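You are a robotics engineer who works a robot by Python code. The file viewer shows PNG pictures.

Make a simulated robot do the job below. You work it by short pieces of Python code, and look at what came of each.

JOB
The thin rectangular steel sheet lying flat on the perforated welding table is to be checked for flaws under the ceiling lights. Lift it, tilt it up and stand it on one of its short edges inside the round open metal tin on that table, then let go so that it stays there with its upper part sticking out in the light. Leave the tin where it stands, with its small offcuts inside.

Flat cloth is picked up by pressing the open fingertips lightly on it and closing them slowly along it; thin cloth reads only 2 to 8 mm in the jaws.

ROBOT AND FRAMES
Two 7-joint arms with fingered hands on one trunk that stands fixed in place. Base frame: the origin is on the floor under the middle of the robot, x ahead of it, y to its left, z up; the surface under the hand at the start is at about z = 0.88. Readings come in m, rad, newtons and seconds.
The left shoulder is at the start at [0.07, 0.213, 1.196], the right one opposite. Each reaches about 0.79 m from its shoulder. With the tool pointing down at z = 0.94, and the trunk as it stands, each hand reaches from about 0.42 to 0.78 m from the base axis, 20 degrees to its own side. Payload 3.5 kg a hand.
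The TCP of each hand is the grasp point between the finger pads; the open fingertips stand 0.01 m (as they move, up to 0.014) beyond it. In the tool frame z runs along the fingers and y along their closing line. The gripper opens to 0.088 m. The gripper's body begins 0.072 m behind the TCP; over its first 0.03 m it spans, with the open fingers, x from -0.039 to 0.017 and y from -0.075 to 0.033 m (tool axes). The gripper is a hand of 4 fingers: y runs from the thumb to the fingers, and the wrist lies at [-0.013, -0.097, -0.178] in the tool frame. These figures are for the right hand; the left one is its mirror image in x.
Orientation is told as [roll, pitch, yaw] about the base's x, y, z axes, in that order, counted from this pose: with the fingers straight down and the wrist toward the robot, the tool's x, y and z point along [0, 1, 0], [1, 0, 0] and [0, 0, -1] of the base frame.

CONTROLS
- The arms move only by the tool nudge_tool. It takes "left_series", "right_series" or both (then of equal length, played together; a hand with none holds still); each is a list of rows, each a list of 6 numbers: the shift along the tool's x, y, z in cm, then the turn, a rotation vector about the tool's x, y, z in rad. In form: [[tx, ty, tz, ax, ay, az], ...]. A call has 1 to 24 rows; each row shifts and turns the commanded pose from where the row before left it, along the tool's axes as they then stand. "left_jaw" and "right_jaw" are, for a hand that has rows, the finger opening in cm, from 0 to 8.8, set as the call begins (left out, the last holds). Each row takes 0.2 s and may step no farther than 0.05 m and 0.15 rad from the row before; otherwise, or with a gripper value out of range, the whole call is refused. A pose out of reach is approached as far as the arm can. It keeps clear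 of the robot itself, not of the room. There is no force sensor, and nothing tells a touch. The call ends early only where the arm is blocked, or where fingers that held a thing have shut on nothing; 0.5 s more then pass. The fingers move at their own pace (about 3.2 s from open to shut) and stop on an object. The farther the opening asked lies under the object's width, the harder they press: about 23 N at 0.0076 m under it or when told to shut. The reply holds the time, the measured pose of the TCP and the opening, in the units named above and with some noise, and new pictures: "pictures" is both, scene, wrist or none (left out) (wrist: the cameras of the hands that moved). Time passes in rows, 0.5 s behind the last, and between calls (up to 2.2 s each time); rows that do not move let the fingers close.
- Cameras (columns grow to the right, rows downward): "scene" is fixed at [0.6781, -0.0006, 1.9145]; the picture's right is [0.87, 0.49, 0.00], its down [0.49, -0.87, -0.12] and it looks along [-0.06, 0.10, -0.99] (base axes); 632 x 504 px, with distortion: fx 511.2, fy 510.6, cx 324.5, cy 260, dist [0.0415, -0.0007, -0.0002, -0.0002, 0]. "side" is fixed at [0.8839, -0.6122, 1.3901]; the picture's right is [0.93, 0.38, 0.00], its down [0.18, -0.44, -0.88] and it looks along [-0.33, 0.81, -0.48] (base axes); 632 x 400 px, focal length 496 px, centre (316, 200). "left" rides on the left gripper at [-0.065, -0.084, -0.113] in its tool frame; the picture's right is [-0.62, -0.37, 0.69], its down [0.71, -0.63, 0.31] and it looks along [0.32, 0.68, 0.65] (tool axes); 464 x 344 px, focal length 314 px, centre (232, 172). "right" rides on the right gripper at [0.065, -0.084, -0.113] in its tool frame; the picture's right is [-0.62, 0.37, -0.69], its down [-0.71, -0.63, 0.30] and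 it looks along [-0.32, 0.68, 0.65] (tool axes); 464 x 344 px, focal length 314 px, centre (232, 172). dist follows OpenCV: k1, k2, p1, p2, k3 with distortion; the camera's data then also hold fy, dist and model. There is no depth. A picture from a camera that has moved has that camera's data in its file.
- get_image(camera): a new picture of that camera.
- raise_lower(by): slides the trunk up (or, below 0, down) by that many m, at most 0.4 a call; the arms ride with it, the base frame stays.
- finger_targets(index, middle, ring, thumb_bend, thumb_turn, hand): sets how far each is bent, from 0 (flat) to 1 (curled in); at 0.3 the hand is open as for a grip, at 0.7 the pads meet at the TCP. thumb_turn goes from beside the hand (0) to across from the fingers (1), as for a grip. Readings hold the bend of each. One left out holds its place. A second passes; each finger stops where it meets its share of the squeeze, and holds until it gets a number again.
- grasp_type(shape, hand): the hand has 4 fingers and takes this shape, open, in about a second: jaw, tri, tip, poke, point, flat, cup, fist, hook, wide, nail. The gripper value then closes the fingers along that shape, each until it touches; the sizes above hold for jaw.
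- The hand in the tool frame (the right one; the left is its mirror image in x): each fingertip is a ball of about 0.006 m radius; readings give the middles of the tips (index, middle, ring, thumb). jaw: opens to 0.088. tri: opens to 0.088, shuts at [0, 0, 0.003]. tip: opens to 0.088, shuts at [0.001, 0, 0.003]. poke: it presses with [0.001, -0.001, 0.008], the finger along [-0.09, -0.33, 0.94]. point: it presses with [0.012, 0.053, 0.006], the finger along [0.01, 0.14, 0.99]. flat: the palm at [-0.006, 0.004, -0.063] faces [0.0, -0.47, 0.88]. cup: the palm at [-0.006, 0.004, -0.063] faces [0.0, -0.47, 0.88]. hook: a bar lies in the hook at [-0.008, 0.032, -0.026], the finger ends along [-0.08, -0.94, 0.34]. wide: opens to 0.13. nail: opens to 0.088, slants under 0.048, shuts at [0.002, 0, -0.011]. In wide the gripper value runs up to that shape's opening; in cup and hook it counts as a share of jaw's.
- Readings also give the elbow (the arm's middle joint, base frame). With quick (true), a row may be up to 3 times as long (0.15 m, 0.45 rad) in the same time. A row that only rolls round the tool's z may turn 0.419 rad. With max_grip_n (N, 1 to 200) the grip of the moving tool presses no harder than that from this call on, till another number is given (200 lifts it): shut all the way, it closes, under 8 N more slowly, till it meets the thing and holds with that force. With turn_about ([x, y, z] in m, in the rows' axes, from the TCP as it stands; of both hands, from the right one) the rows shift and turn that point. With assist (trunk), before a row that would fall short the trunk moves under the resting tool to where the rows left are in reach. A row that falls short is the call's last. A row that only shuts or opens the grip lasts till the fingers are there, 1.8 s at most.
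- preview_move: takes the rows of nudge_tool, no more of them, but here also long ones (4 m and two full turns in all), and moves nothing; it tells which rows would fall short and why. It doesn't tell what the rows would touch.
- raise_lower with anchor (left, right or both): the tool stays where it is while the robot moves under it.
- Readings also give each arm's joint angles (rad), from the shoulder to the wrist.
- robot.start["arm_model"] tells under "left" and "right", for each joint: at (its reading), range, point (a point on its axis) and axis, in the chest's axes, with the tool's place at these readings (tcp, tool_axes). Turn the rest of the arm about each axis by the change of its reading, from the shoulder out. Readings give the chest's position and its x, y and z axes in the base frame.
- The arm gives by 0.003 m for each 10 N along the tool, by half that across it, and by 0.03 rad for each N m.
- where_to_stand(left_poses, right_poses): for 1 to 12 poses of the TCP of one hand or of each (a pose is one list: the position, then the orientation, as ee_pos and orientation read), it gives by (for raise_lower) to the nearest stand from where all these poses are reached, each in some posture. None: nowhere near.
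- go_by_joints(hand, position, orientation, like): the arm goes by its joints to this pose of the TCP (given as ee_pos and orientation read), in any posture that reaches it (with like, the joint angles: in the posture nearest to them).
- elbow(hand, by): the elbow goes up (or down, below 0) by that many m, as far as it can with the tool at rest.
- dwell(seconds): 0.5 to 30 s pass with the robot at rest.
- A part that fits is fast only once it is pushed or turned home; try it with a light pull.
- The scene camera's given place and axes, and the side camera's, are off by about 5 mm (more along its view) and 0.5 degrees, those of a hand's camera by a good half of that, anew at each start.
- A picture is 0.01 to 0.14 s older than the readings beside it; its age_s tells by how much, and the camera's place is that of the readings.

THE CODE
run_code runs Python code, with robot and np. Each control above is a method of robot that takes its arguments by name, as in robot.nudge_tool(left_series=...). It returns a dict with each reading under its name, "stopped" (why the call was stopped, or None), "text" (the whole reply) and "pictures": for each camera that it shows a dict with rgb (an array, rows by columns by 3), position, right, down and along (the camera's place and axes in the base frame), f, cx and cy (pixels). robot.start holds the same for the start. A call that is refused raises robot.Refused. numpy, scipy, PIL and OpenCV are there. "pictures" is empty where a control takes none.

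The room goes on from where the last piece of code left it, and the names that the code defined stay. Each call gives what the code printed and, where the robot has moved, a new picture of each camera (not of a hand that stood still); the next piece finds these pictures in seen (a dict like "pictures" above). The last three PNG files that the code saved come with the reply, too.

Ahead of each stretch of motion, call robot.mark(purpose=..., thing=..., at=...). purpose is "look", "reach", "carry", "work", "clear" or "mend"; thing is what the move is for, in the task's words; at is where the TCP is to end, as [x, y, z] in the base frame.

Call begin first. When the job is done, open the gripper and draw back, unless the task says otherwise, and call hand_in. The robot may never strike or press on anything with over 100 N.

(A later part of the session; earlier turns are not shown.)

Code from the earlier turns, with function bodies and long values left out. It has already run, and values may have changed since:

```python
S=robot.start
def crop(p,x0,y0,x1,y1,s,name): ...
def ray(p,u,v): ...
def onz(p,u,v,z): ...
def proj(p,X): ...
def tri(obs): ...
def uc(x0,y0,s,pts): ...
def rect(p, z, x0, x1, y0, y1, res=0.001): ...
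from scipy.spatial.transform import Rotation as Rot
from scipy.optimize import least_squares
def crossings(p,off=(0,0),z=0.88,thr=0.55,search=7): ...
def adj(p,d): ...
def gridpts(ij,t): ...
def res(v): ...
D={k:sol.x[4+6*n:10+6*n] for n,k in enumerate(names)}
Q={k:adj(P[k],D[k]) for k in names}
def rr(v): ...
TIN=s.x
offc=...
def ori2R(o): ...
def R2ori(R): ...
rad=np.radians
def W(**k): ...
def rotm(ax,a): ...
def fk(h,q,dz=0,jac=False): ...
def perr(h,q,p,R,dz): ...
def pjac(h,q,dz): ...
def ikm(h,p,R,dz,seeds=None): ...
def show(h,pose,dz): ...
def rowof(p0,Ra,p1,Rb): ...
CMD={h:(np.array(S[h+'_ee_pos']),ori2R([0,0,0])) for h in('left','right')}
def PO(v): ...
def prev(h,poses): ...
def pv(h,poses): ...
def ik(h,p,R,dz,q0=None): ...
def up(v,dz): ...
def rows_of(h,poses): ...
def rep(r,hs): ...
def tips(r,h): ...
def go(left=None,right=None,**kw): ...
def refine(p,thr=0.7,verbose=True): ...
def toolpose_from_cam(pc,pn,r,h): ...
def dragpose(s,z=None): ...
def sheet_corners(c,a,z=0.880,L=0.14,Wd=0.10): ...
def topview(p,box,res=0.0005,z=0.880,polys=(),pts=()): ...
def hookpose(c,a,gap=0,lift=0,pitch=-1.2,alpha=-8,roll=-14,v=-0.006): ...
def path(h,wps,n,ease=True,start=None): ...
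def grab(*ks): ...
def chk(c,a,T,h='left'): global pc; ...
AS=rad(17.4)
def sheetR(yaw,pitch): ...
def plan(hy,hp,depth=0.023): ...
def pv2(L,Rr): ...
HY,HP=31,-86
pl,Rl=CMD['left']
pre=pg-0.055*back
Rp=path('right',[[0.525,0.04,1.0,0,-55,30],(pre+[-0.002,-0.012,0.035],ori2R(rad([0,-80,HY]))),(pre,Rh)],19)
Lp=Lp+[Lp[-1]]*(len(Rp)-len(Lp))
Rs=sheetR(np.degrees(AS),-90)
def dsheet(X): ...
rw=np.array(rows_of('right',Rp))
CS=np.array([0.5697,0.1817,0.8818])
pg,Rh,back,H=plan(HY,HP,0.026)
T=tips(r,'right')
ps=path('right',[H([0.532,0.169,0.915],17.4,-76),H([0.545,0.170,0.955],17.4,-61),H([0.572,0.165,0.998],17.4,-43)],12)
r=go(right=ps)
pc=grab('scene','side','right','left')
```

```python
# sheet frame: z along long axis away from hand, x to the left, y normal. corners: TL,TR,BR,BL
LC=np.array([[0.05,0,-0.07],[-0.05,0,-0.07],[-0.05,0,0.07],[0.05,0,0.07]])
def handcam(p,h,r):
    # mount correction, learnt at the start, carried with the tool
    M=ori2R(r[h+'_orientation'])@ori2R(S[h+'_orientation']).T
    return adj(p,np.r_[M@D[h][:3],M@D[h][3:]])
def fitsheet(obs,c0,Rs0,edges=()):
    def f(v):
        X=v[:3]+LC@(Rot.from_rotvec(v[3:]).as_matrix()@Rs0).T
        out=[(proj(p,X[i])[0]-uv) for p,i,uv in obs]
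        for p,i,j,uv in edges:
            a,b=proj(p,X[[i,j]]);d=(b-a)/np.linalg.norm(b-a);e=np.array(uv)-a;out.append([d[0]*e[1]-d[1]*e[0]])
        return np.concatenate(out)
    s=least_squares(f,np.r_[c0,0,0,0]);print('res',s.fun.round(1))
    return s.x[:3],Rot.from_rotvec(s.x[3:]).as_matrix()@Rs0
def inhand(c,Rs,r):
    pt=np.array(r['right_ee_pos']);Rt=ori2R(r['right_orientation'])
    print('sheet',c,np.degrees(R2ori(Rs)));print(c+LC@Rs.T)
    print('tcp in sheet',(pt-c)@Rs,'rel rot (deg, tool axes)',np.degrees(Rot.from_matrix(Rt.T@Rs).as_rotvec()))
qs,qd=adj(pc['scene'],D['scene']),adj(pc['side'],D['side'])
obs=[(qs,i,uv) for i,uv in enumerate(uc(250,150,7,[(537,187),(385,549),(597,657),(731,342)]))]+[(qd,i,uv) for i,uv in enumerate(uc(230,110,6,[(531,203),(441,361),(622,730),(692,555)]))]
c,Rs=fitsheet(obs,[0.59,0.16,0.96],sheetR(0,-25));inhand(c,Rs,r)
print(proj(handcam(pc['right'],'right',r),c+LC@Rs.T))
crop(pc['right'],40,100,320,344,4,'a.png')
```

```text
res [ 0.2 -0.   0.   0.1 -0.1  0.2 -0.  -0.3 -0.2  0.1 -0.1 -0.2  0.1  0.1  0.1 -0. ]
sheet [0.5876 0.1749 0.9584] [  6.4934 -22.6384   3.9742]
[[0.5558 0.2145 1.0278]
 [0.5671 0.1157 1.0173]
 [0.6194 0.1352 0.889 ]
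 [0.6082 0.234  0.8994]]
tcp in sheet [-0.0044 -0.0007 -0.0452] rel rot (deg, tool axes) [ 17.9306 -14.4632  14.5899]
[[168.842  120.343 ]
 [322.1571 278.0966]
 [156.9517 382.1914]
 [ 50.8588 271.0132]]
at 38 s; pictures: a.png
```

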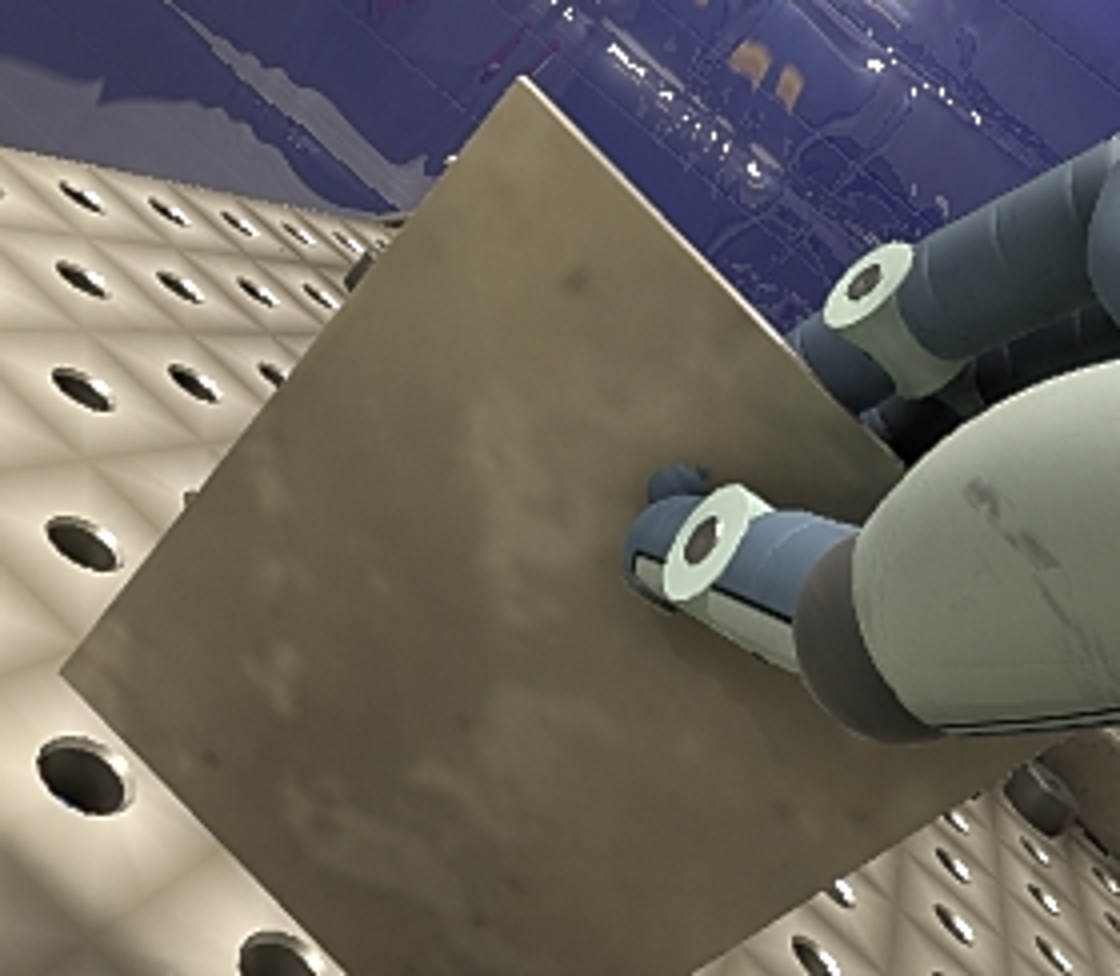

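```python
def setrel(c,Rs,r,usecmd=False):
    global REL
    pt,Rt=(CMD['right'] if usecmd else (np.array(r['right_ee_pos']),ori2R(r['right_orientation'])))
    b=c+0.07*Rs[:,2];REL=(Rs.T@(pt-b),Rs.T@Rt)
def HB(b,yaw,pitch):
    Rs=sheetR(yaw,pitch);return (np.array(b)+Rs@REL[0],Rs@REL[1])
setrel(c,Rs,r)
nrm=np.array([np.cos(rad(18.5)),np.sin(rad(18.5)),0]);BT=np.r_[TIN[:2],0.882]-0.0042*nrm
for pit in(-2,-5,-8,-11,-14):
    ps=path('right',[HB([0.635,0.165,0.935],6,-18),HB([0.70,0.05,0.975],13,min(pit,-11)),HB([BT[0],BT[1],0.975],18.5,pit)],18)
    fin=HB(BT,18.5,pit)
    print(pit,fin[0],np.degrees(R2ori(fin[1])),pv('right',ps+[fin])[:150],ik('right',*fin,-0.09,[1.7,0.2,1.4,0.8,0.5,0,-1.2])[0].round(2),ik('right',*ps[-1],-0.09,[1.7,0.2,1.4,0.8,0.5,0,-1.2])[0][3])
```

```text
-2 [ 0.7812 -0.1146  0.9971] [ 12.0181 -21.39    31.3057] right: row 16, 17, 18, 19 (row 16: the arm is stretched; short by 0.015 m and 0.017 rad; no clear posture reaches the last pose from here; it does wit [ 1.67  0.12  0.86  0.23  0.01 -0.8  -0.85] 0.13363084907798264
-5 [ 0.7755 -0.1165  0.9967] [ 11.2888 -24.3138  31.589 ] right: row 17, 18, 19 (row 17: the arm is stretched; short by 0.012 m and 0.0 rad; another posture of the arm reaches the last pose) [ 1.66  0.15  0.91  0.27  0.   -0.76 -0.91] 0.12611275772149258
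-8 [ 0.7698 -0.1184  0.996 ] [ 10.525  -27.2339  31.9212] every row is in reach [ 1.66  0.24  1.33  0.42  0.36 -0.6  -1.39] 0.19996984180837885
-11 [ 0.7642 -0.1203  0.995 ] [  9.7201 -30.1497  32.3078] every row is in reach [ 1.65  0.37  1.38  0.65  0.31 -0.46 -1.41] 0.48090404388467106
-14 [ 0.7586 -0.1222  0.9936] [  8.8661 -33.0602  32.7555] every row is in reach [ 1.63  0.45  1.4   0.79  0.25 -0.39 -1.42] 0.7009609107678219
at 38 s; pictures: scene, side
```

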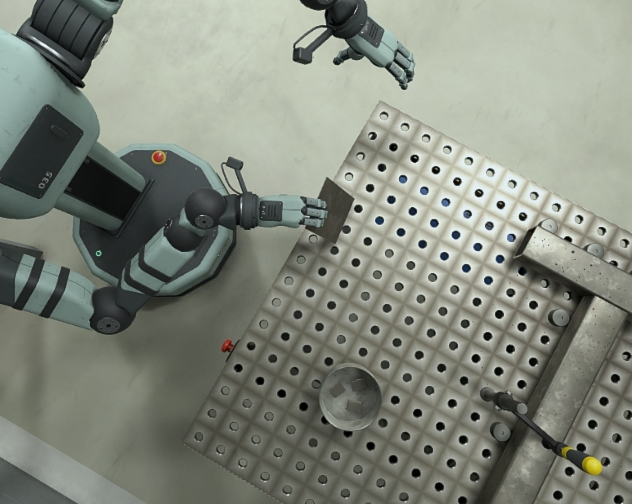

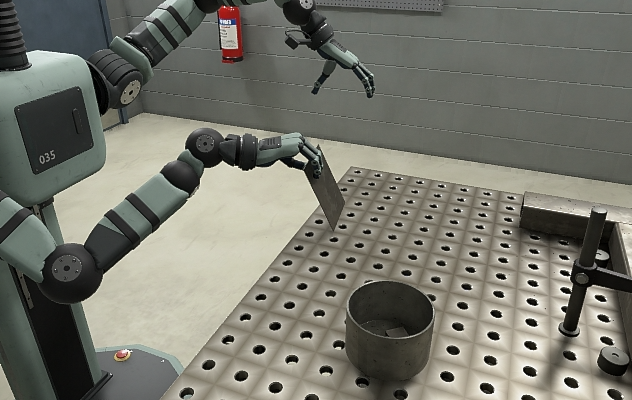

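```python
ps=path('right',[HB([0.635,0.165,0.935],6,-18),HB([0.70,0.05,0.975],13,-12),HB([BT[0],BT[1],0.972],18.5,-10.5)],21)
robot.mark(purpose='carry',thing='steel sheet',at=[float(v) for v in HB(BT,18.5,-10.5)[0]])
r=go(right=ps)
pc=grab('scene','side','right','left')
crop(pc['side'],320,170,460,330,6,'a.png');crop(pc['scene'],300,345,400,445,9,'b.png');crop(pc['right'],0,90,340,344,3,'c.png')
```

```text
t 42.9 stopped None chest [0.0037, 0.001, 1.1059]
right pos [0.7667, -0.1192, 1.088] cmd [ 0.7651 -0.12    1.0851] ori [  9.7 -29.6  31.9] cmd [  9.9 -29.7  32.2] gap 0.0004
  bend [0.71, 0.71, 0.71, 0.72, 1.0] tips [[0.0064, 0.0055, 0.0026], [-0.0116, 0.0029, 0.0028], [-0.0233, 0.0021, -0.0001], [-0.0002, -0.0046, 0.0023]] q [1.805, 0.202, 1.539, 0.298, 0.663, -0.586, -1.623] elbow [0.357, -0.2427, 1.1733]
at 43 s; pictures: scene, right, side, a.png, b.png, c.png
```

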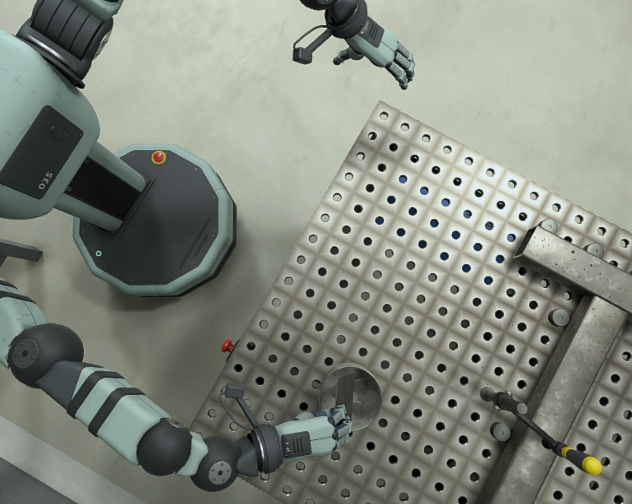

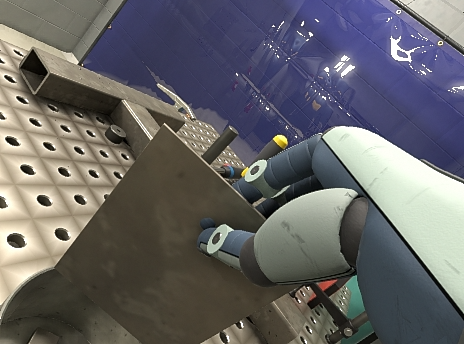

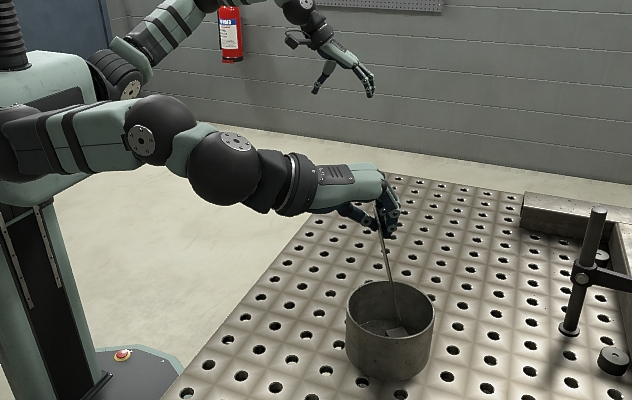

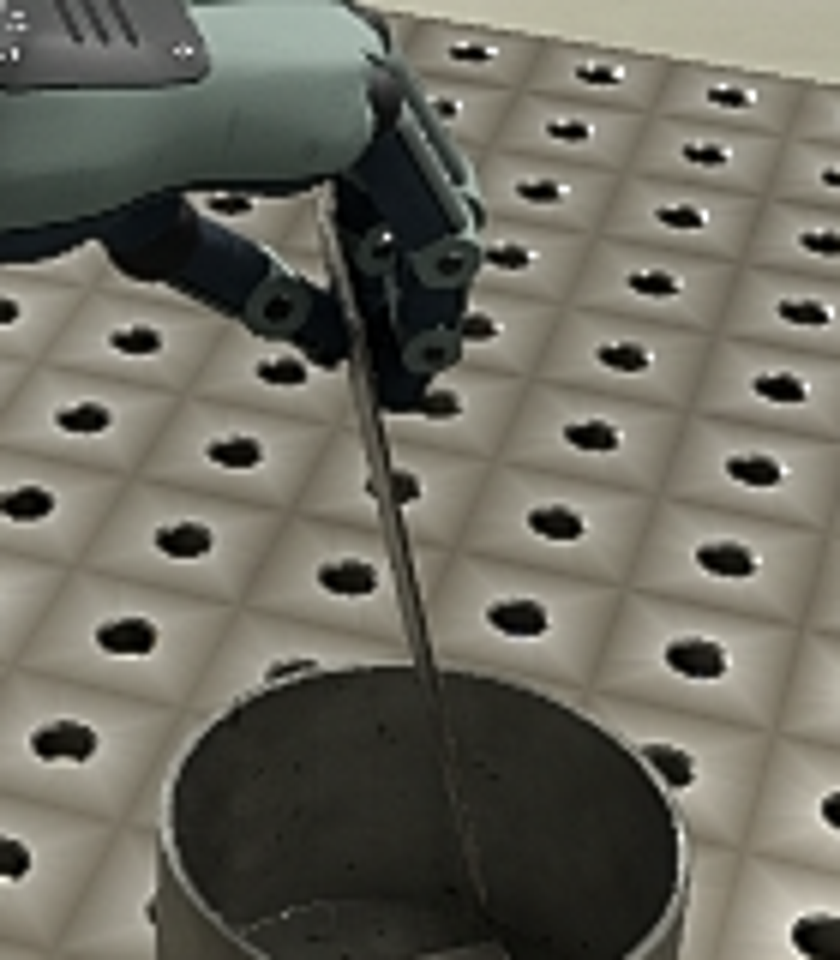

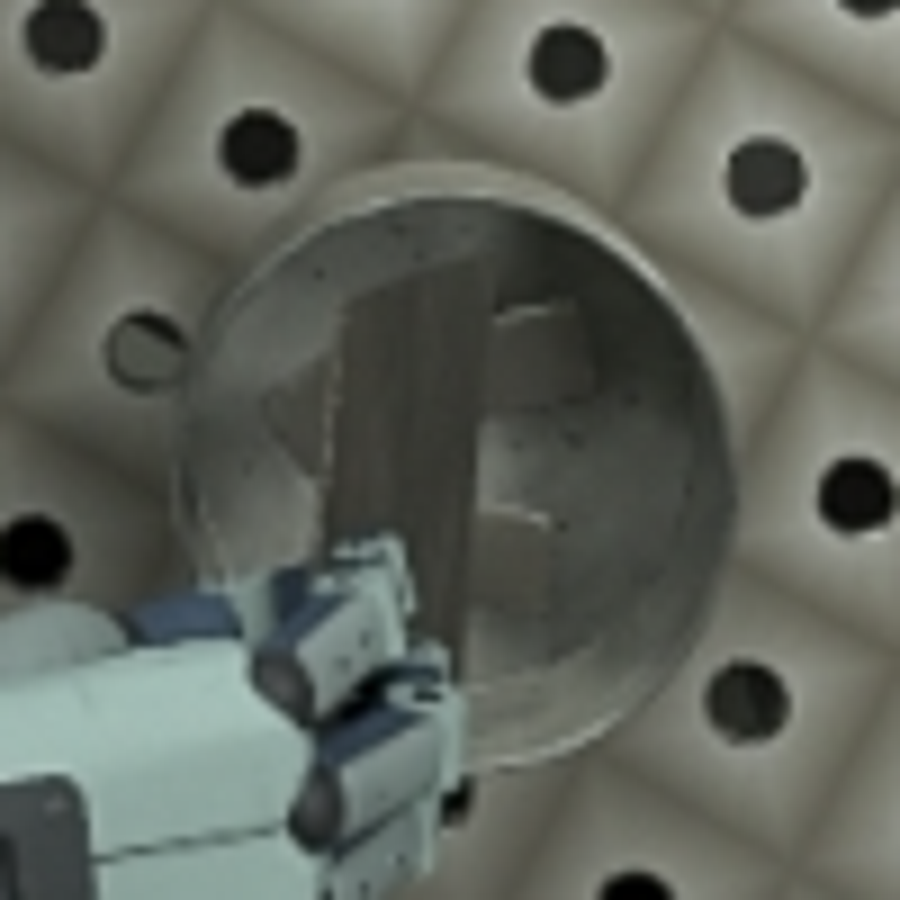

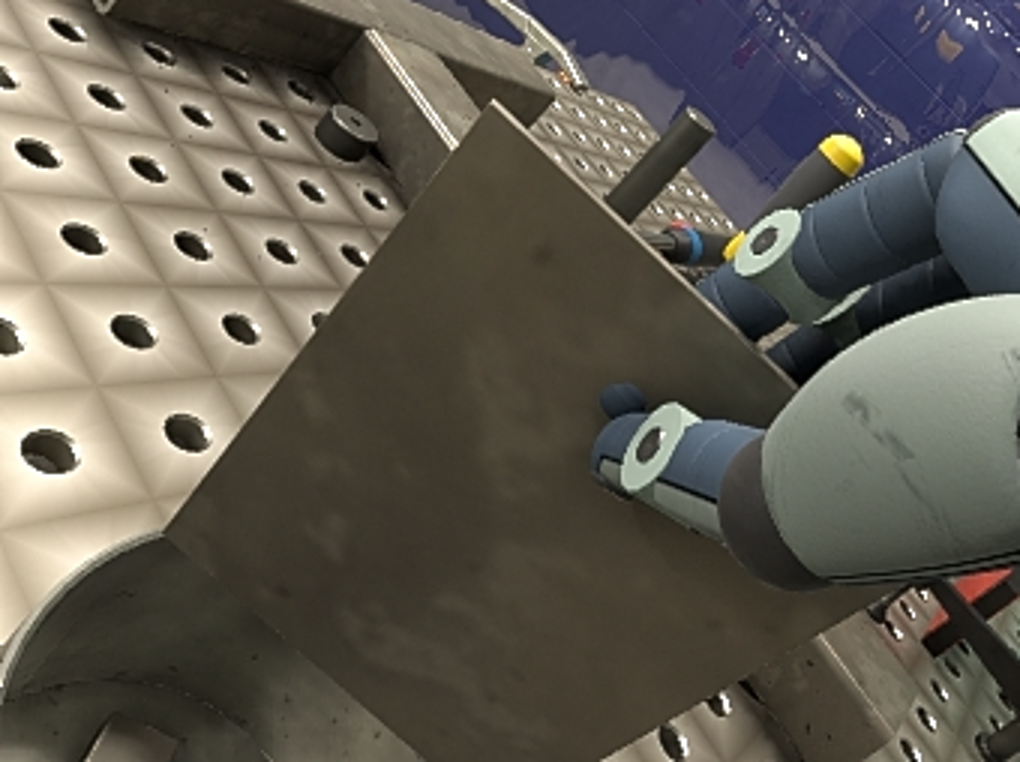

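```python
qs,qd=adj(pc['scene'],D['scene']),adj(pc['side'],D['side'])
qr=refine(handcam(pc['right'],'right',r))
a=uc(300,345,9,[(346,299),(494,251),(466,660),(322,540)]);b=uc(320,170,6,[(486,905)]);w=uc(0,90,3,[(491,101),(162,532),(424,760),(604,760),(870,607),(795,389)])
obs=[(qs,0,a[0]),(qs,3,a[1]),(qd,2,b[0]),(qr,0,w[0]),(qr,3,w[1])]
edges=[(qs,3,2,a[2]),(qs,0,1,a[3]),(qr,3,2,w[2]),(qr,1,2,w[3]),(qr,1,2,w[4]),(qr,0,1,w[5])]
c,Rs=fitsheet(obs,[0.775,-0.11,1.04],sheetR(20,-11),edges);inhand(c,Rs,r)
X=c+LC@Rs.T;print(np.linalg.norm(X[2:,:2]-TIN[:2],axis=1),X[2:].mean(0)-BT)
setrel(c,Rs,r)
for yaw in(18.5,20):
  for pit in(-9,-10.5):
    print(yaw,pit,pv('right',[HB([BT[0],BT[1],0.962],yaw,pit),HB(BT,yaw,pit)]),HB([BT[0],BT[1],0.962],yaw,pit)[0],np.degrees(R2ori(HB(BT,yaw,pit)[1])))
```

```text
15 [-0.003  -0.0024  0.0028 -0.0007  0.0014 -0.0024] 0.37932238758835757
res [-0.7 -0.1 -0.3 -0.4 -1.3 -0.3  0.6  0.9  1.   0.  -1.5 -0.7  0.3 -0.4 -1.2 -0.4]
sheet [ 0.7746 -0.1142  1.0444] [ -0.7554 -13.5963  23.8389]
[[ 0.7391 -0.0742  1.1118]
 [ 0.7793 -0.1658  1.1131]
 [ 0.8101 -0.1541  0.977 ]
 [ 0.77   -0.0626  0.9758]]
tcp in sheet [-0.002   0.0012 -0.0445] rel rot (deg, tool axes) [ 15.3403 -13.3353   8.77  ]
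[0.0514 0.0486] [0.0058 0.0006 0.0944]
18.5 -9 every row is in reach [ 0.769  -0.1162  1.0753] [ 11.2111 -25.1111  26.0207]
18.5 -10.5 every row is in reach [ 0.7662 -0.1171  1.0748] [ 10.9915 -26.598   26.1164]
20 -9 every row is in reach [ 0.7692 -0.1166  1.0753] [ 11.2111 -25.1111  27.5207]
20 -10.5 every row is in reach [ 0.7664 -0.1176  1.0748] [ 10.9915 -26.598   27.6164]
at 43 s; pictures: scene, side
```

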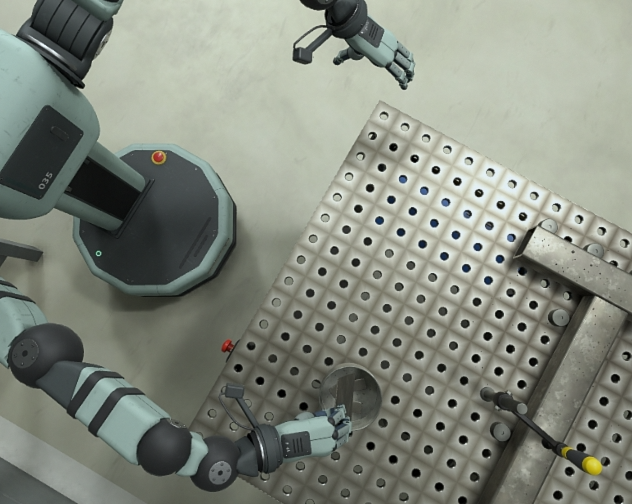

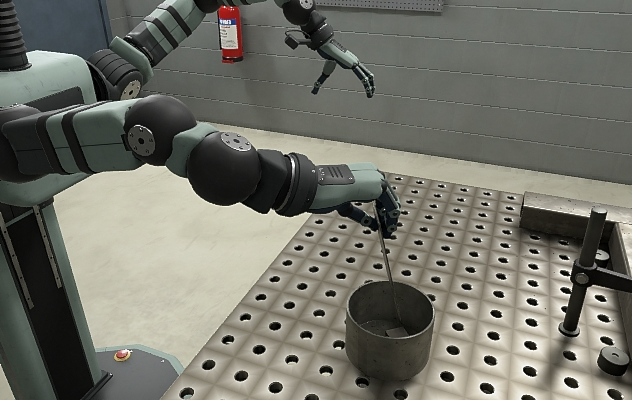

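```python
off=np.array([-0.001,-0.0005,-0.002])
ps=path('right',[HB(np.r_[BT[:2]+0.001*nrm[:2],0.958]+off,19.5,-10.5),HB(np.r_[BT[:2],0.902]+off,18.5,-9.5)],11)
r=go(right=ps)
pc=grab('scene','side','right')
crop(pc['side'],320,210,460,370,6,'a.png');crop(pc['scene'],300,345,400,445,9,'b.png');crop(pc['right'],0,90,340,344,3,'c.png')
```

```text
t 46.3 stopped None chest [0.0038, 0.0005, 1.1055]
right pos [0.7647, -0.1188, 1.0149] cmd [ 0.7671 -0.117   1.0131] ori [ 10.8 -25.8  26.2] cmd [ 11.1 -25.6  26.1] gap 0.0004
  bend [0.7, 0.71, 0.71, 0.72, 1.0] tips [[0.0064, 0.0055, 0.0026], [-0.0079, 0.0034, 0.0027], [-0.0233, 0.0023, -0.0007], [-0.0002, -0.0046, 0.0023]] q [1.682, 0.349, 1.574, 0.648, 0.578, -0.309, -1.503] elbow [0.353, -0.2878, 1.1396]
at 46 s; pictures: scene, right, side, a.png, b.png, c.png
```

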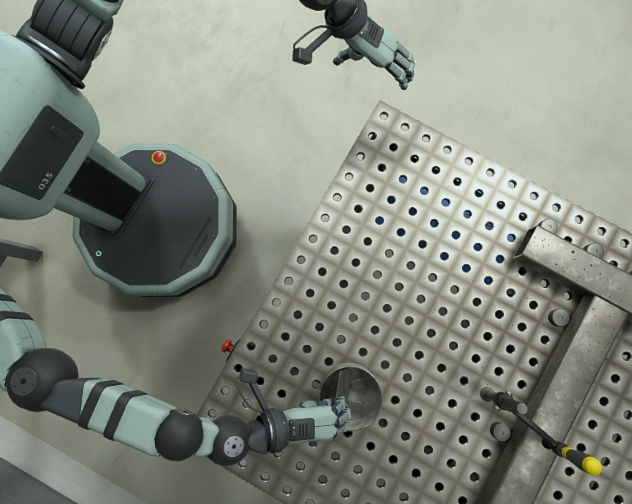

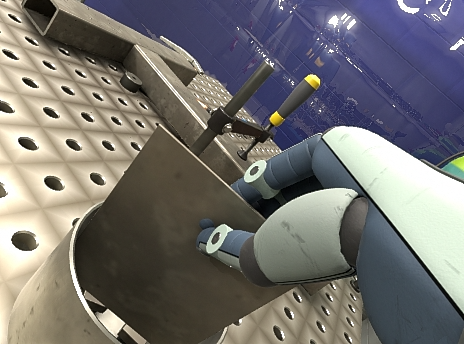

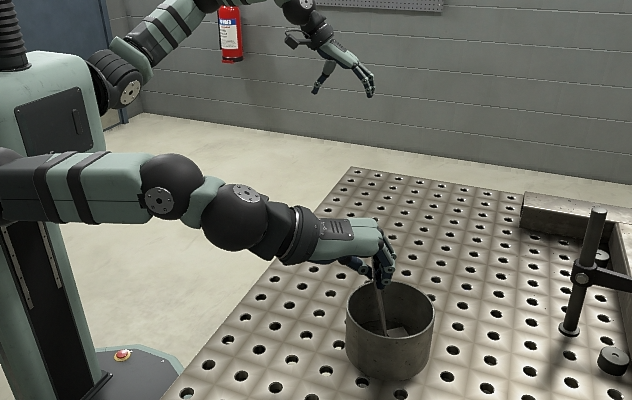

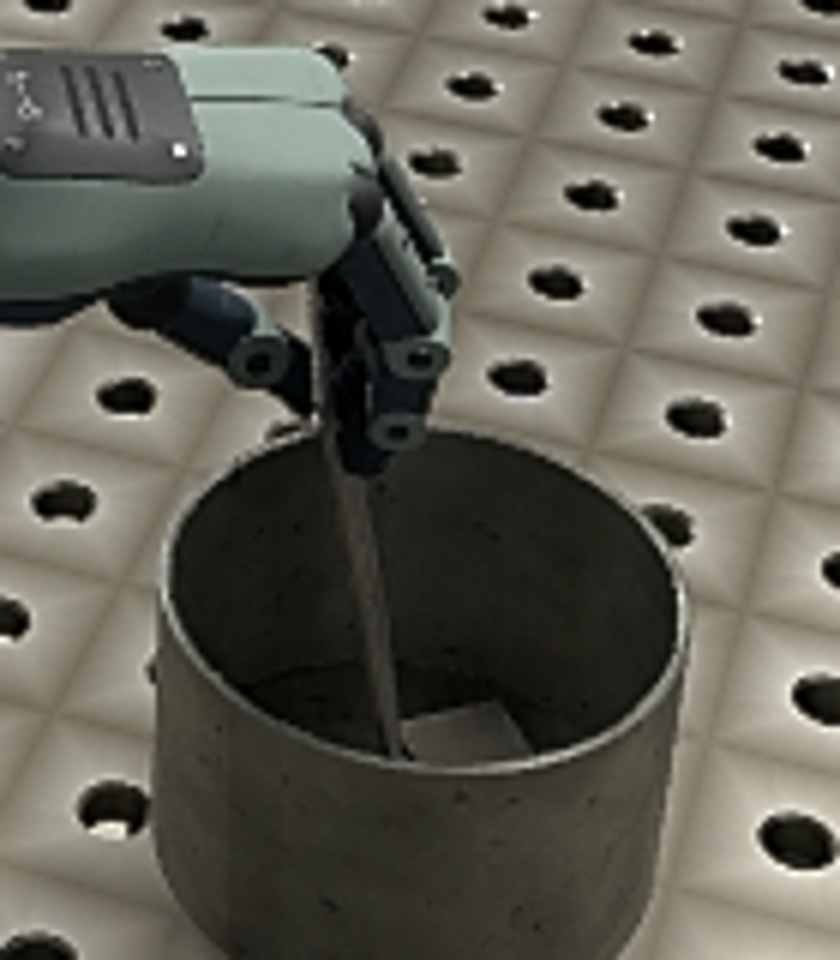

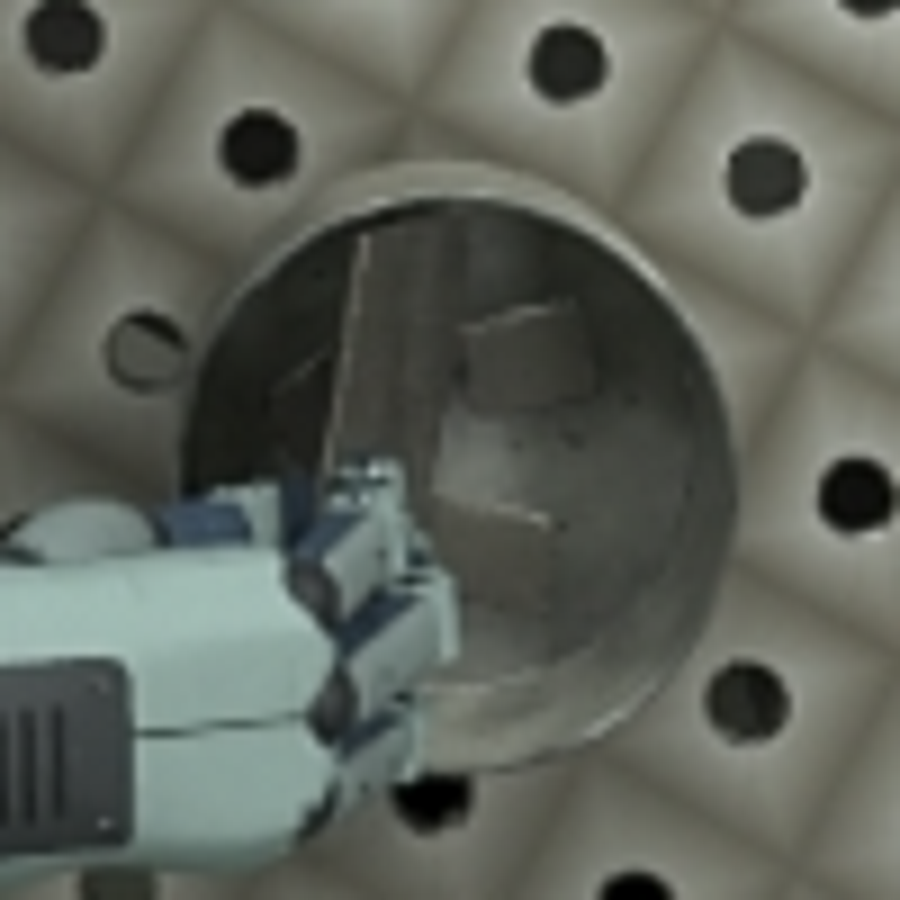

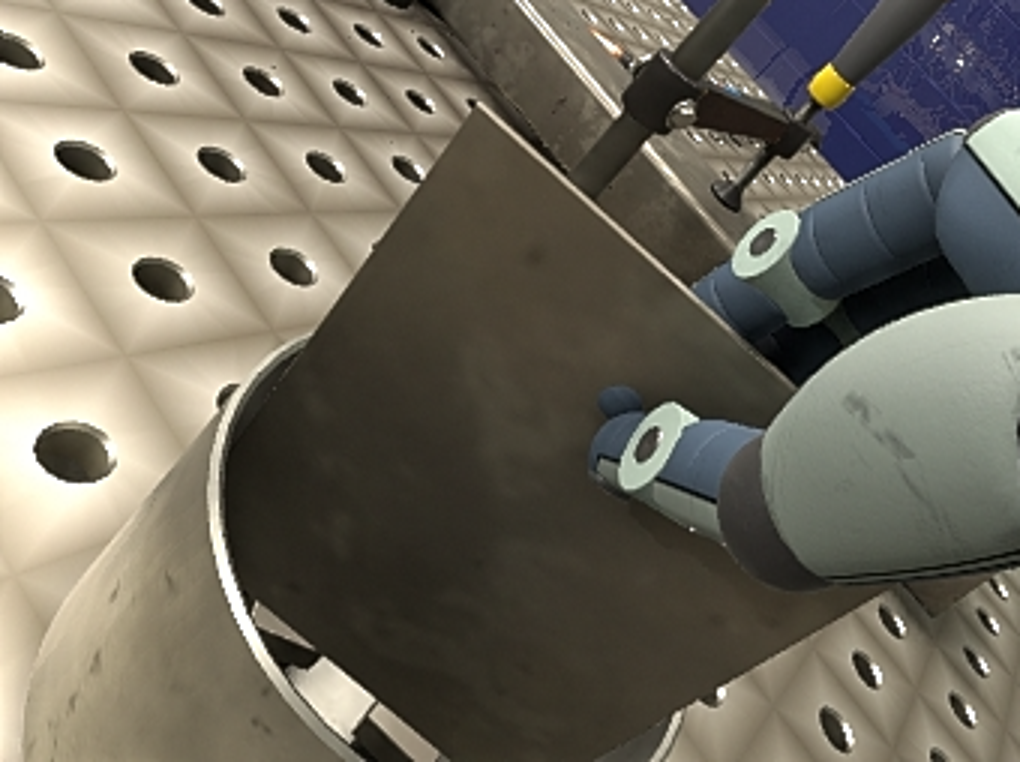

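```python
qs,qd=adj(pc['scene'],D['scene']),adj(pc['side'],D['side'])
qr=refine(handcam(pc['right'],'right',r))
a=uc(300,345,9,[(365,232),(440,420),(431,490),(329,450),(466,230)]);b=uc(320,210,6,[(398,735),(368,510)]);w=uc(0,90,3,[(476,104),(255,600),(445,758),(600,758),(860,598),(790,382),(310,337)])
obs=[(qs,0,a[0]),(qr,0,w[0])]
edges=[(qs,3,2,a[1]),(qs,3,2,a[2]),(qs,0,1,a[3]),(qr,3,2,w[1]),(qr,3,2,w[2]),(qr,1,2,w[3]),(qr,1,2,w[4]),(qr,0,1,w[5]),(qr,0,3,w[6]),(qd,0,3,b[0]),(qd,0,3,b[1])]
c,Rs=fitsheet(obs,[0.775,-0.11,0.97],sheetR(20,-11),edges);inhand(c,Rs,r)
X=c+LC@Rs.T;print(np.linalg.norm(X[2:,:2]-TIN[:2],axis=1),X[2:].mean(0)-BT)
e=X[3,:2]-X[2,:2];n2=np.array([e[1],-e[0]])/np.linalg.norm(e)
for k in offc: print(k,[round(float((onz(Q['scene'],*uv,0.891)[:2]-X[2,:2])@n2*1000),1) for uv in uc(300,345,9,offc[k])])
print([(onz(qs,*u,X[2:,2].mean())[:2]-X[2,:2])@n2 for u in a[1:3]])
```

```text
20 [-0.0022 -0.0018  0.0009  0.0005 -0.      0.0002] 0.3421227259463485
res [ 0.5  0.1 -0.1 -0.5 -0.2 -0.6  0.4 -0.1  0.4 -0.3  0.2 -0.4  0.5  0.3 -1. ]
sheet [ 0.7732 -0.1123  0.9689] [ -1.6089 -11.0149  19.5839]
[[ 0.7435 -0.0677  1.0362]
 [ 0.7765 -0.1621  1.0389]
 [ 0.803  -0.1568  0.9016]
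 [ 0.77   -0.0625  0.8988]]
tcp in sheet [-0.0046 -0.0012 -0.047 ] rel rot (deg, tool axes) [ 14.2319 -14.4633   7.5195]
[0.0513 0.0487] [ 0.0022 -0.0007  0.0182]
A [-37.8, -19.1, -5.9, -24.1]
B [2.5, 25.5, 34.5, 10.7]
C [3.0, 30.4, 29.3, 1.5]
[np.float64(0.0005007299348991608), np.float64(0.001134104321914127)]
at 46 s; pictures: none, as the robot has not moved
```

```python
setrel(c,Rs,r,usecmd=True)
B=lambda z:np.r_[BT[:2],z]
ps=[HB(B(0.898),19,-11),HB(B(0.894),18.5,-11),HB(B(0.889),18.5,-11),HB(B(0.885),18.5,-11.3),HB(B(0.8825),18.5,-12),HB(B(0.8818),18.5,-13)]
r=go(right=ps)
pc=grab('scene','side','right')
crop(pc['side'],320,210,460,370,6,'a.png');crop(pc['scene'],300,345,400,445,9,'b.png');crop(pc['right'],0,90,340,344,3,'c.png')
```

```text
t 48.0 stopped None chest [0.0032, 0.0006, 1.1062]
right pos [0.7583, -0.1207, 0.9958] cmd [ 0.762  -0.1203  0.9939] ori [ 12.5 -27.9  24.7] cmd [ 12.6 -27.8  24.6] gap 0.0004
  bend [0.71, 0.71, 0.71, 0.72, 1.0] tips [[0.0044, 0.0039, 0.0033], [-0.011, 0.0028, 0.0019], [-0.023, 0.0022, 0.0002], [-0.0008, -0.0045, 0.002]] q [1.578, 0.443, 1.717, 0.805, 0.559, -0.192, -1.557] elbow [0.348, -0.316, 1.114]
at 48 s; pictures: scene, right, side, a.png, b.png, c.png
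```

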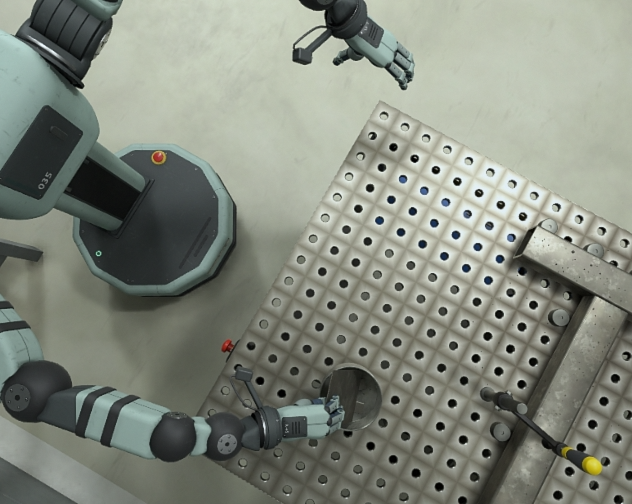

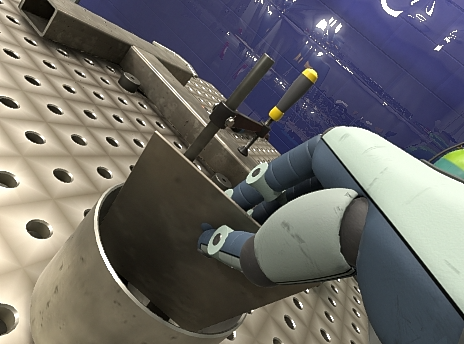

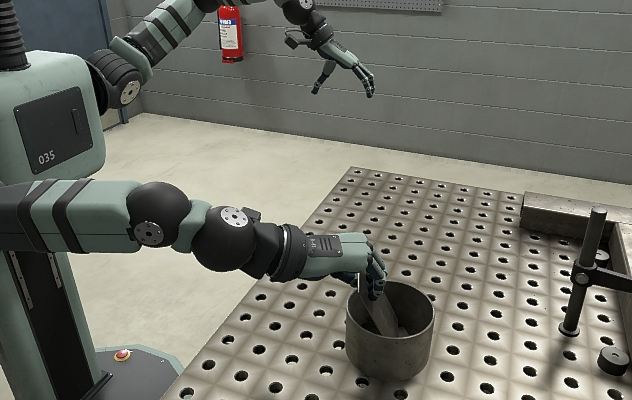

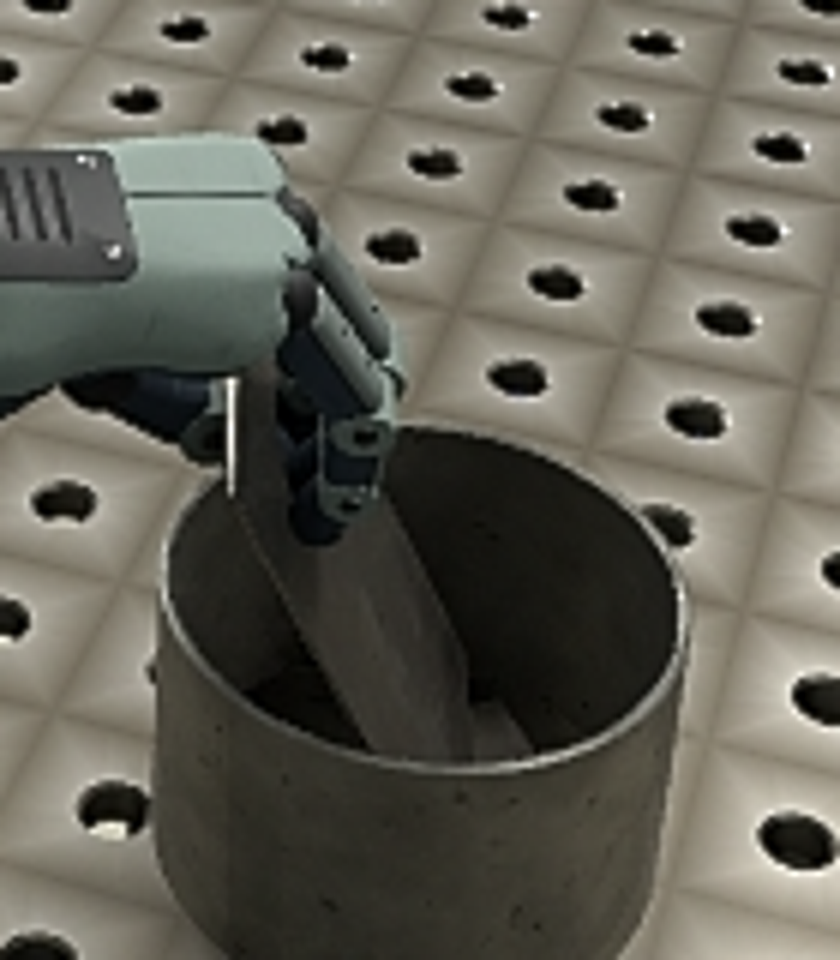

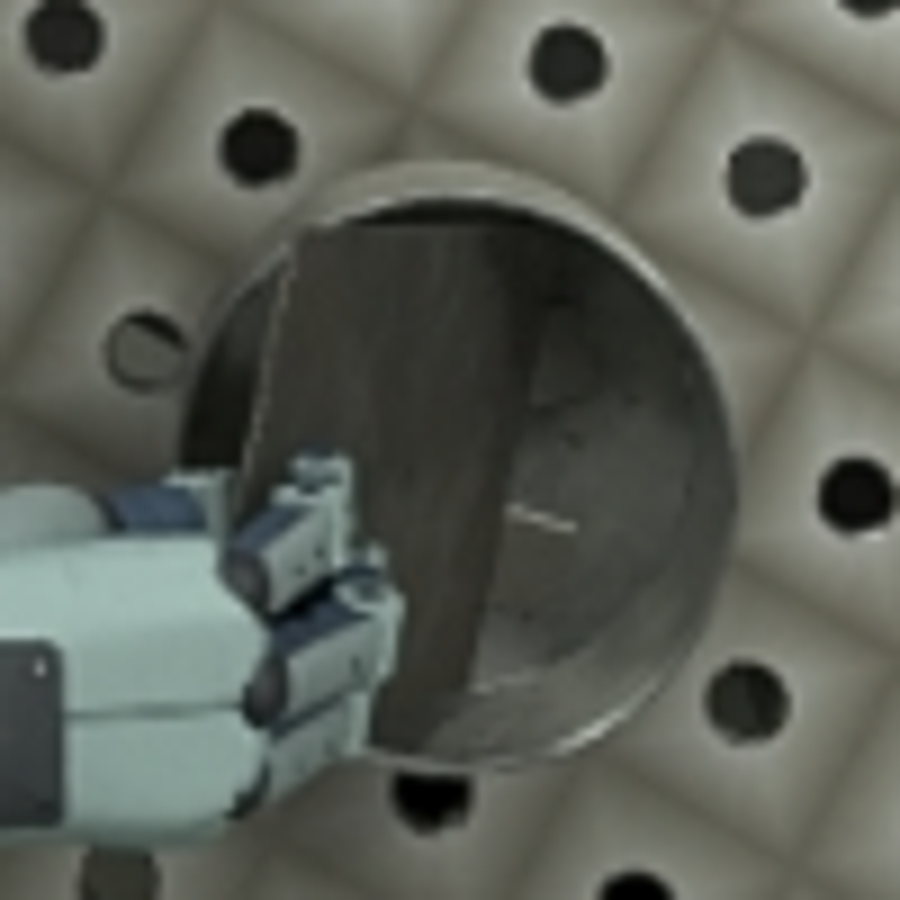

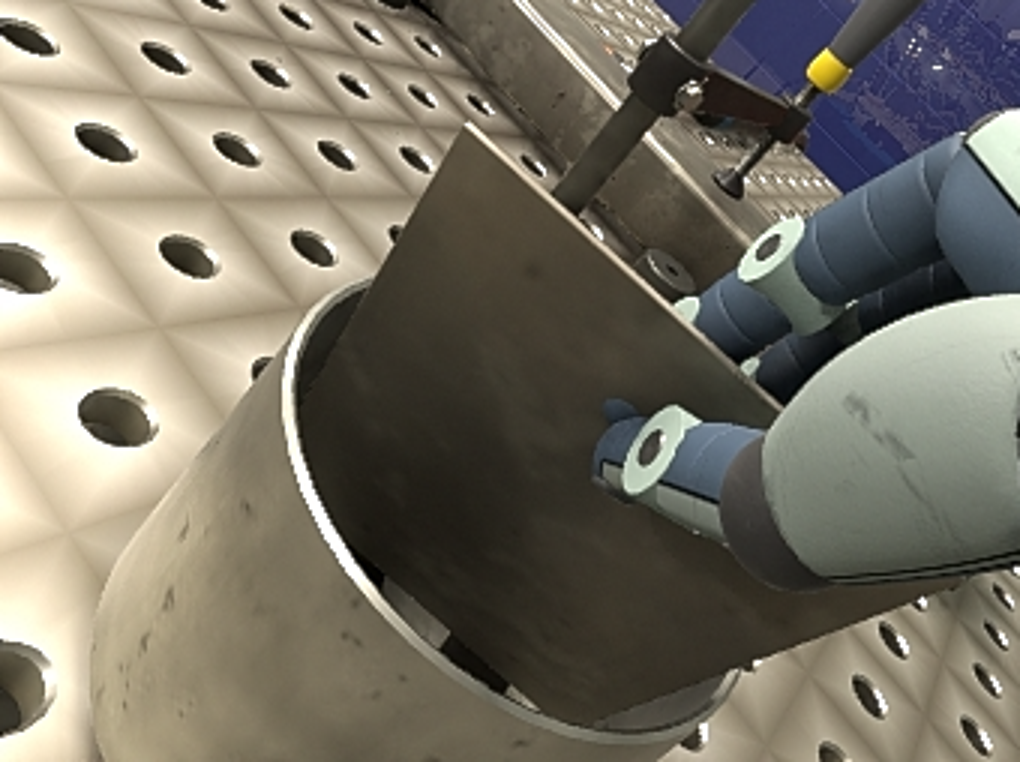

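```python
qs,qd=adj(pc['scene'],D['scene']),adj(pc['side'],D['side'])
qr=refine(handcam(pc['right'],'right',r))
a=uc(300,345,9,[(298,229),(519,430),(471,680),(250,450),(430,224),(425,748)]);b=uc(320,210,6,[(229,497),(467,655),(472,755),(368,745)]);w=uc(0,90,3,[(466,123),(384,575),(540,712),(600,720),(900,608),(780,411),(372,280)])
obs=[(qs,0,a[0]),(qr,0,w[0]),(qd,1,b[0]),(qd,3,b[1])]
edges=[(qs,3,2,a[1]),(qs,3,2,a[2]),(qs,0,1,a[3]),(qs,0,3,a[4]),(qr,3,2,w[1]),(qr,3,2,w[2]),(qr,1,2,w[3]),(qr,1,2,w[4]),(qr,0,1,w[5]),(qr,0,3,w[6]),(qd,2,3,b[2]),(qd,1,2,b[3])]
c,Rs=fitsheet(obs,[0.775,-0.11,0.95],sheetR(20,-21),edges);inhand(c,Rs,r)
X=c+LC@Rs.T;print(np.linalg.norm(X[2:,:2]-TIN[:2],axis=1),X[2:].mean(0)-BT)
for i,j in((0,3),(1,2)):
    t=(TIN[2]-X[j,2])/(X[i,2]-X[j,2]);print('radius at rim',np.linalg.norm((X[j]+t*(X[i]-X[j]))[:2]-TIN[:2]))
acc=np.mean([robot.get_image(camera='scene')['pictures']['scene']['rgb'] for _ in range(4)],0)
crop({'rgb':np.clip(acc*2,0,255).astype(np.uint8)},310,355,390,435,12,'a.png')
crop({'rgb':(255*(pc['right']['rgb']/255)**0.5).astype(np.uint8)},90,230,230,344,7,'b.png')
```

```text
20 [-0.0017 -0.0014  0.0001  0.0008  0.0008 -0.0002] 0.3311546220548129
res [ 0.1 -0.1  0.   0.1  0.1  0.1 -0.7 -0.4  0.  -0.6 -0.1 -0.4  0.6  0.2 -0.1 -0.8 -0.5  0.6  0.4 -0.9]
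sheet [ 0.7753 -0.1136  0.9541] [  0.5752 -25.2509  16.4451]
[[ 0.7325 -0.0749  1.0179]
 [ 0.7612 -0.1707  1.017 ]
 [ 0.8181 -0.1524  0.8904]
 [ 0.7894 -0.0566  0.8913]]
tcp in sheet [-0.0015  0.0012 -0.0455] rel rot (deg, tool axes) [  1.7923 -15.645    7.6551]
[0.0538 0.051 ] [0.0195 0.0045 0.0088]
radius at rim 0.04985177938811031
radius at rim 0.0538731883144777
at 48 s; pictures: a.png, b.png
```

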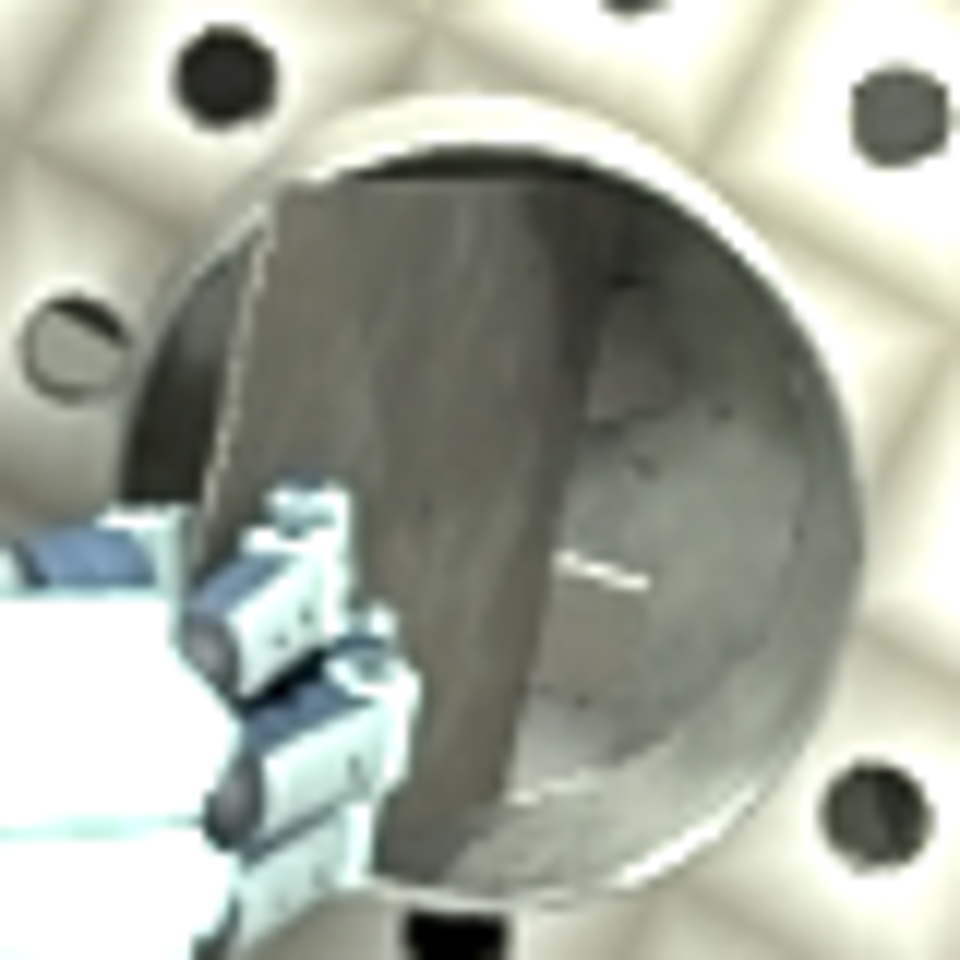

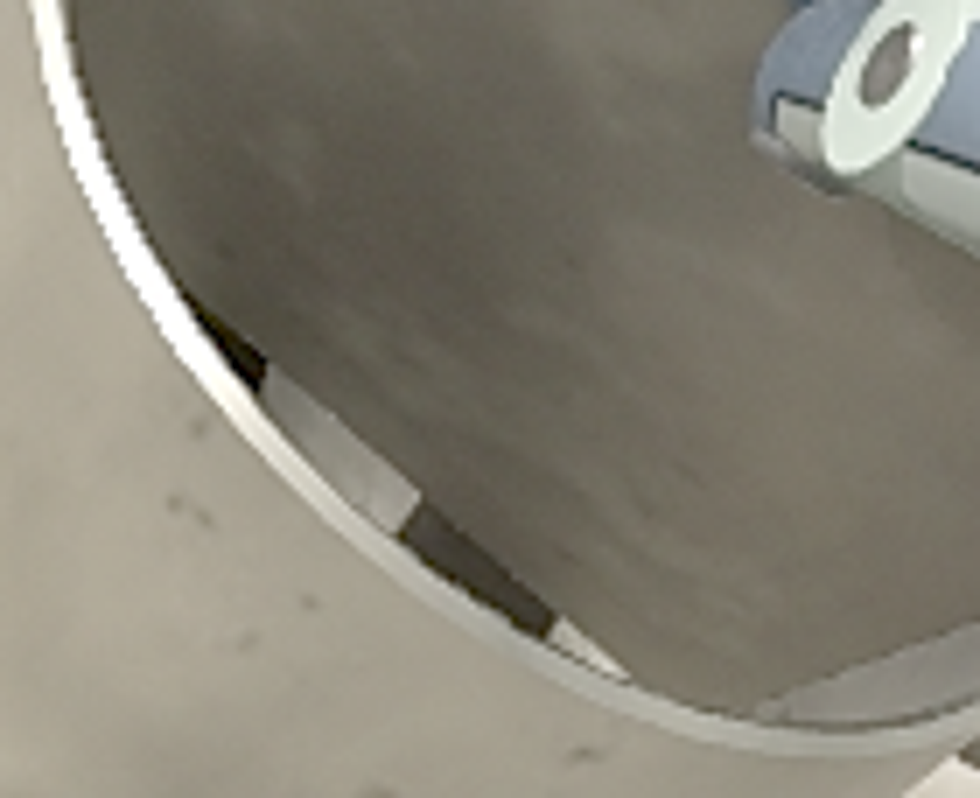

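```python
setrel(c,Rs,r,usecmd=True)
for pit in(-12,-14,-16,-18):
    f=HB(B(0.882),22,pit);print(pit,f[0],np.degrees(R2ori(f[1])),pv('right',[HB(B(0.895),22,pit),f])[:120])
p0,Rc=CMD['right']
robot.mark(purpose='mend',thing='steel sheet',at=[float(v) for v in HB(B(0.882),22,-14)[0]])
r=go(right=[(p0+[0,0,d],Rc) for d in(0.003,0.008,0.011)])
def look():
    global pc,qs,qd,qr
    pc=grab('scene','side','right')
    for k in('scene','side'): pc[k]['rgb']=np.mean([pc[k]['rgb']]+[grab(k)[k]['rgb'] for _ in range(2)],0).astype(np.uint8)
    gm=lambda p:{'rgb':(255*(p['rgb']/255)**0.65).astype(np.uint8)}
    crop(gm(pc['side']),320,210,460,370,6,'a.png');crop(gm(pc['scene']),300,345,400,445,9,'b.png');crop(gm(pc['right']),0,90,340,344,3,'c.png')
    qs,qd=adj(pc['scene'],D['scene']),adj(pc['side'],D['side']);qr=refine(handcam(pc['right'],'right',r))
look()
```

```text
-12 [ 0.7668 -0.1183  0.9926] [ 14.0008 -14.5504  29.5035] right: row 1, 2 (row 1: the arm is stretched; short by 0.003 m and 0.052 rad; no clear posture reaches the last pose fro
-14 [ 0.7633 -0.1198  0.9918] [ 13.7284 -16.5331  29.5765] every row is in reach
-16 [ 0.7597 -0.1212  0.991 ] [ 13.4504 -18.5155  29.6602] every row is in reach
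-18 [ 0.7562 -0.1226  0.9899] [ 13.1658 -20.4974  29.7552] every row is in reach
t 48.9 stopped None chest [0.0037, 0.0006, 1.1062]
right pos [0.7593, -0.1213, 1.0053] cmd [ 0.762  -0.1203  1.0049] ori [ 12.7 -27.8  24.6] cmd [ 12.6 -27.8  24.6] gap 0.0004
  bend [0.71, 0.71, 0.71, 0.72, 1.0] tips [[0.0044, 0.0039, 0.0033], [-0.0085, 0.0027, 0.0028], [-0.023, 0.0022, 0.0002], [-0.0008, -0.0045, 0.002]] q [1.602, 0.44, 1.71, 0.794, 0.576, -0.199, -1.546] elbow [0.3494, -0.312, 1.1184]
20 [-0.0018 -0.0005 -0.0015  0.0001 -0.0004 -0.0016] 0.8788838412557964
at 49 s; pictures: scene, right, side, a.png, b.png, c.png
```

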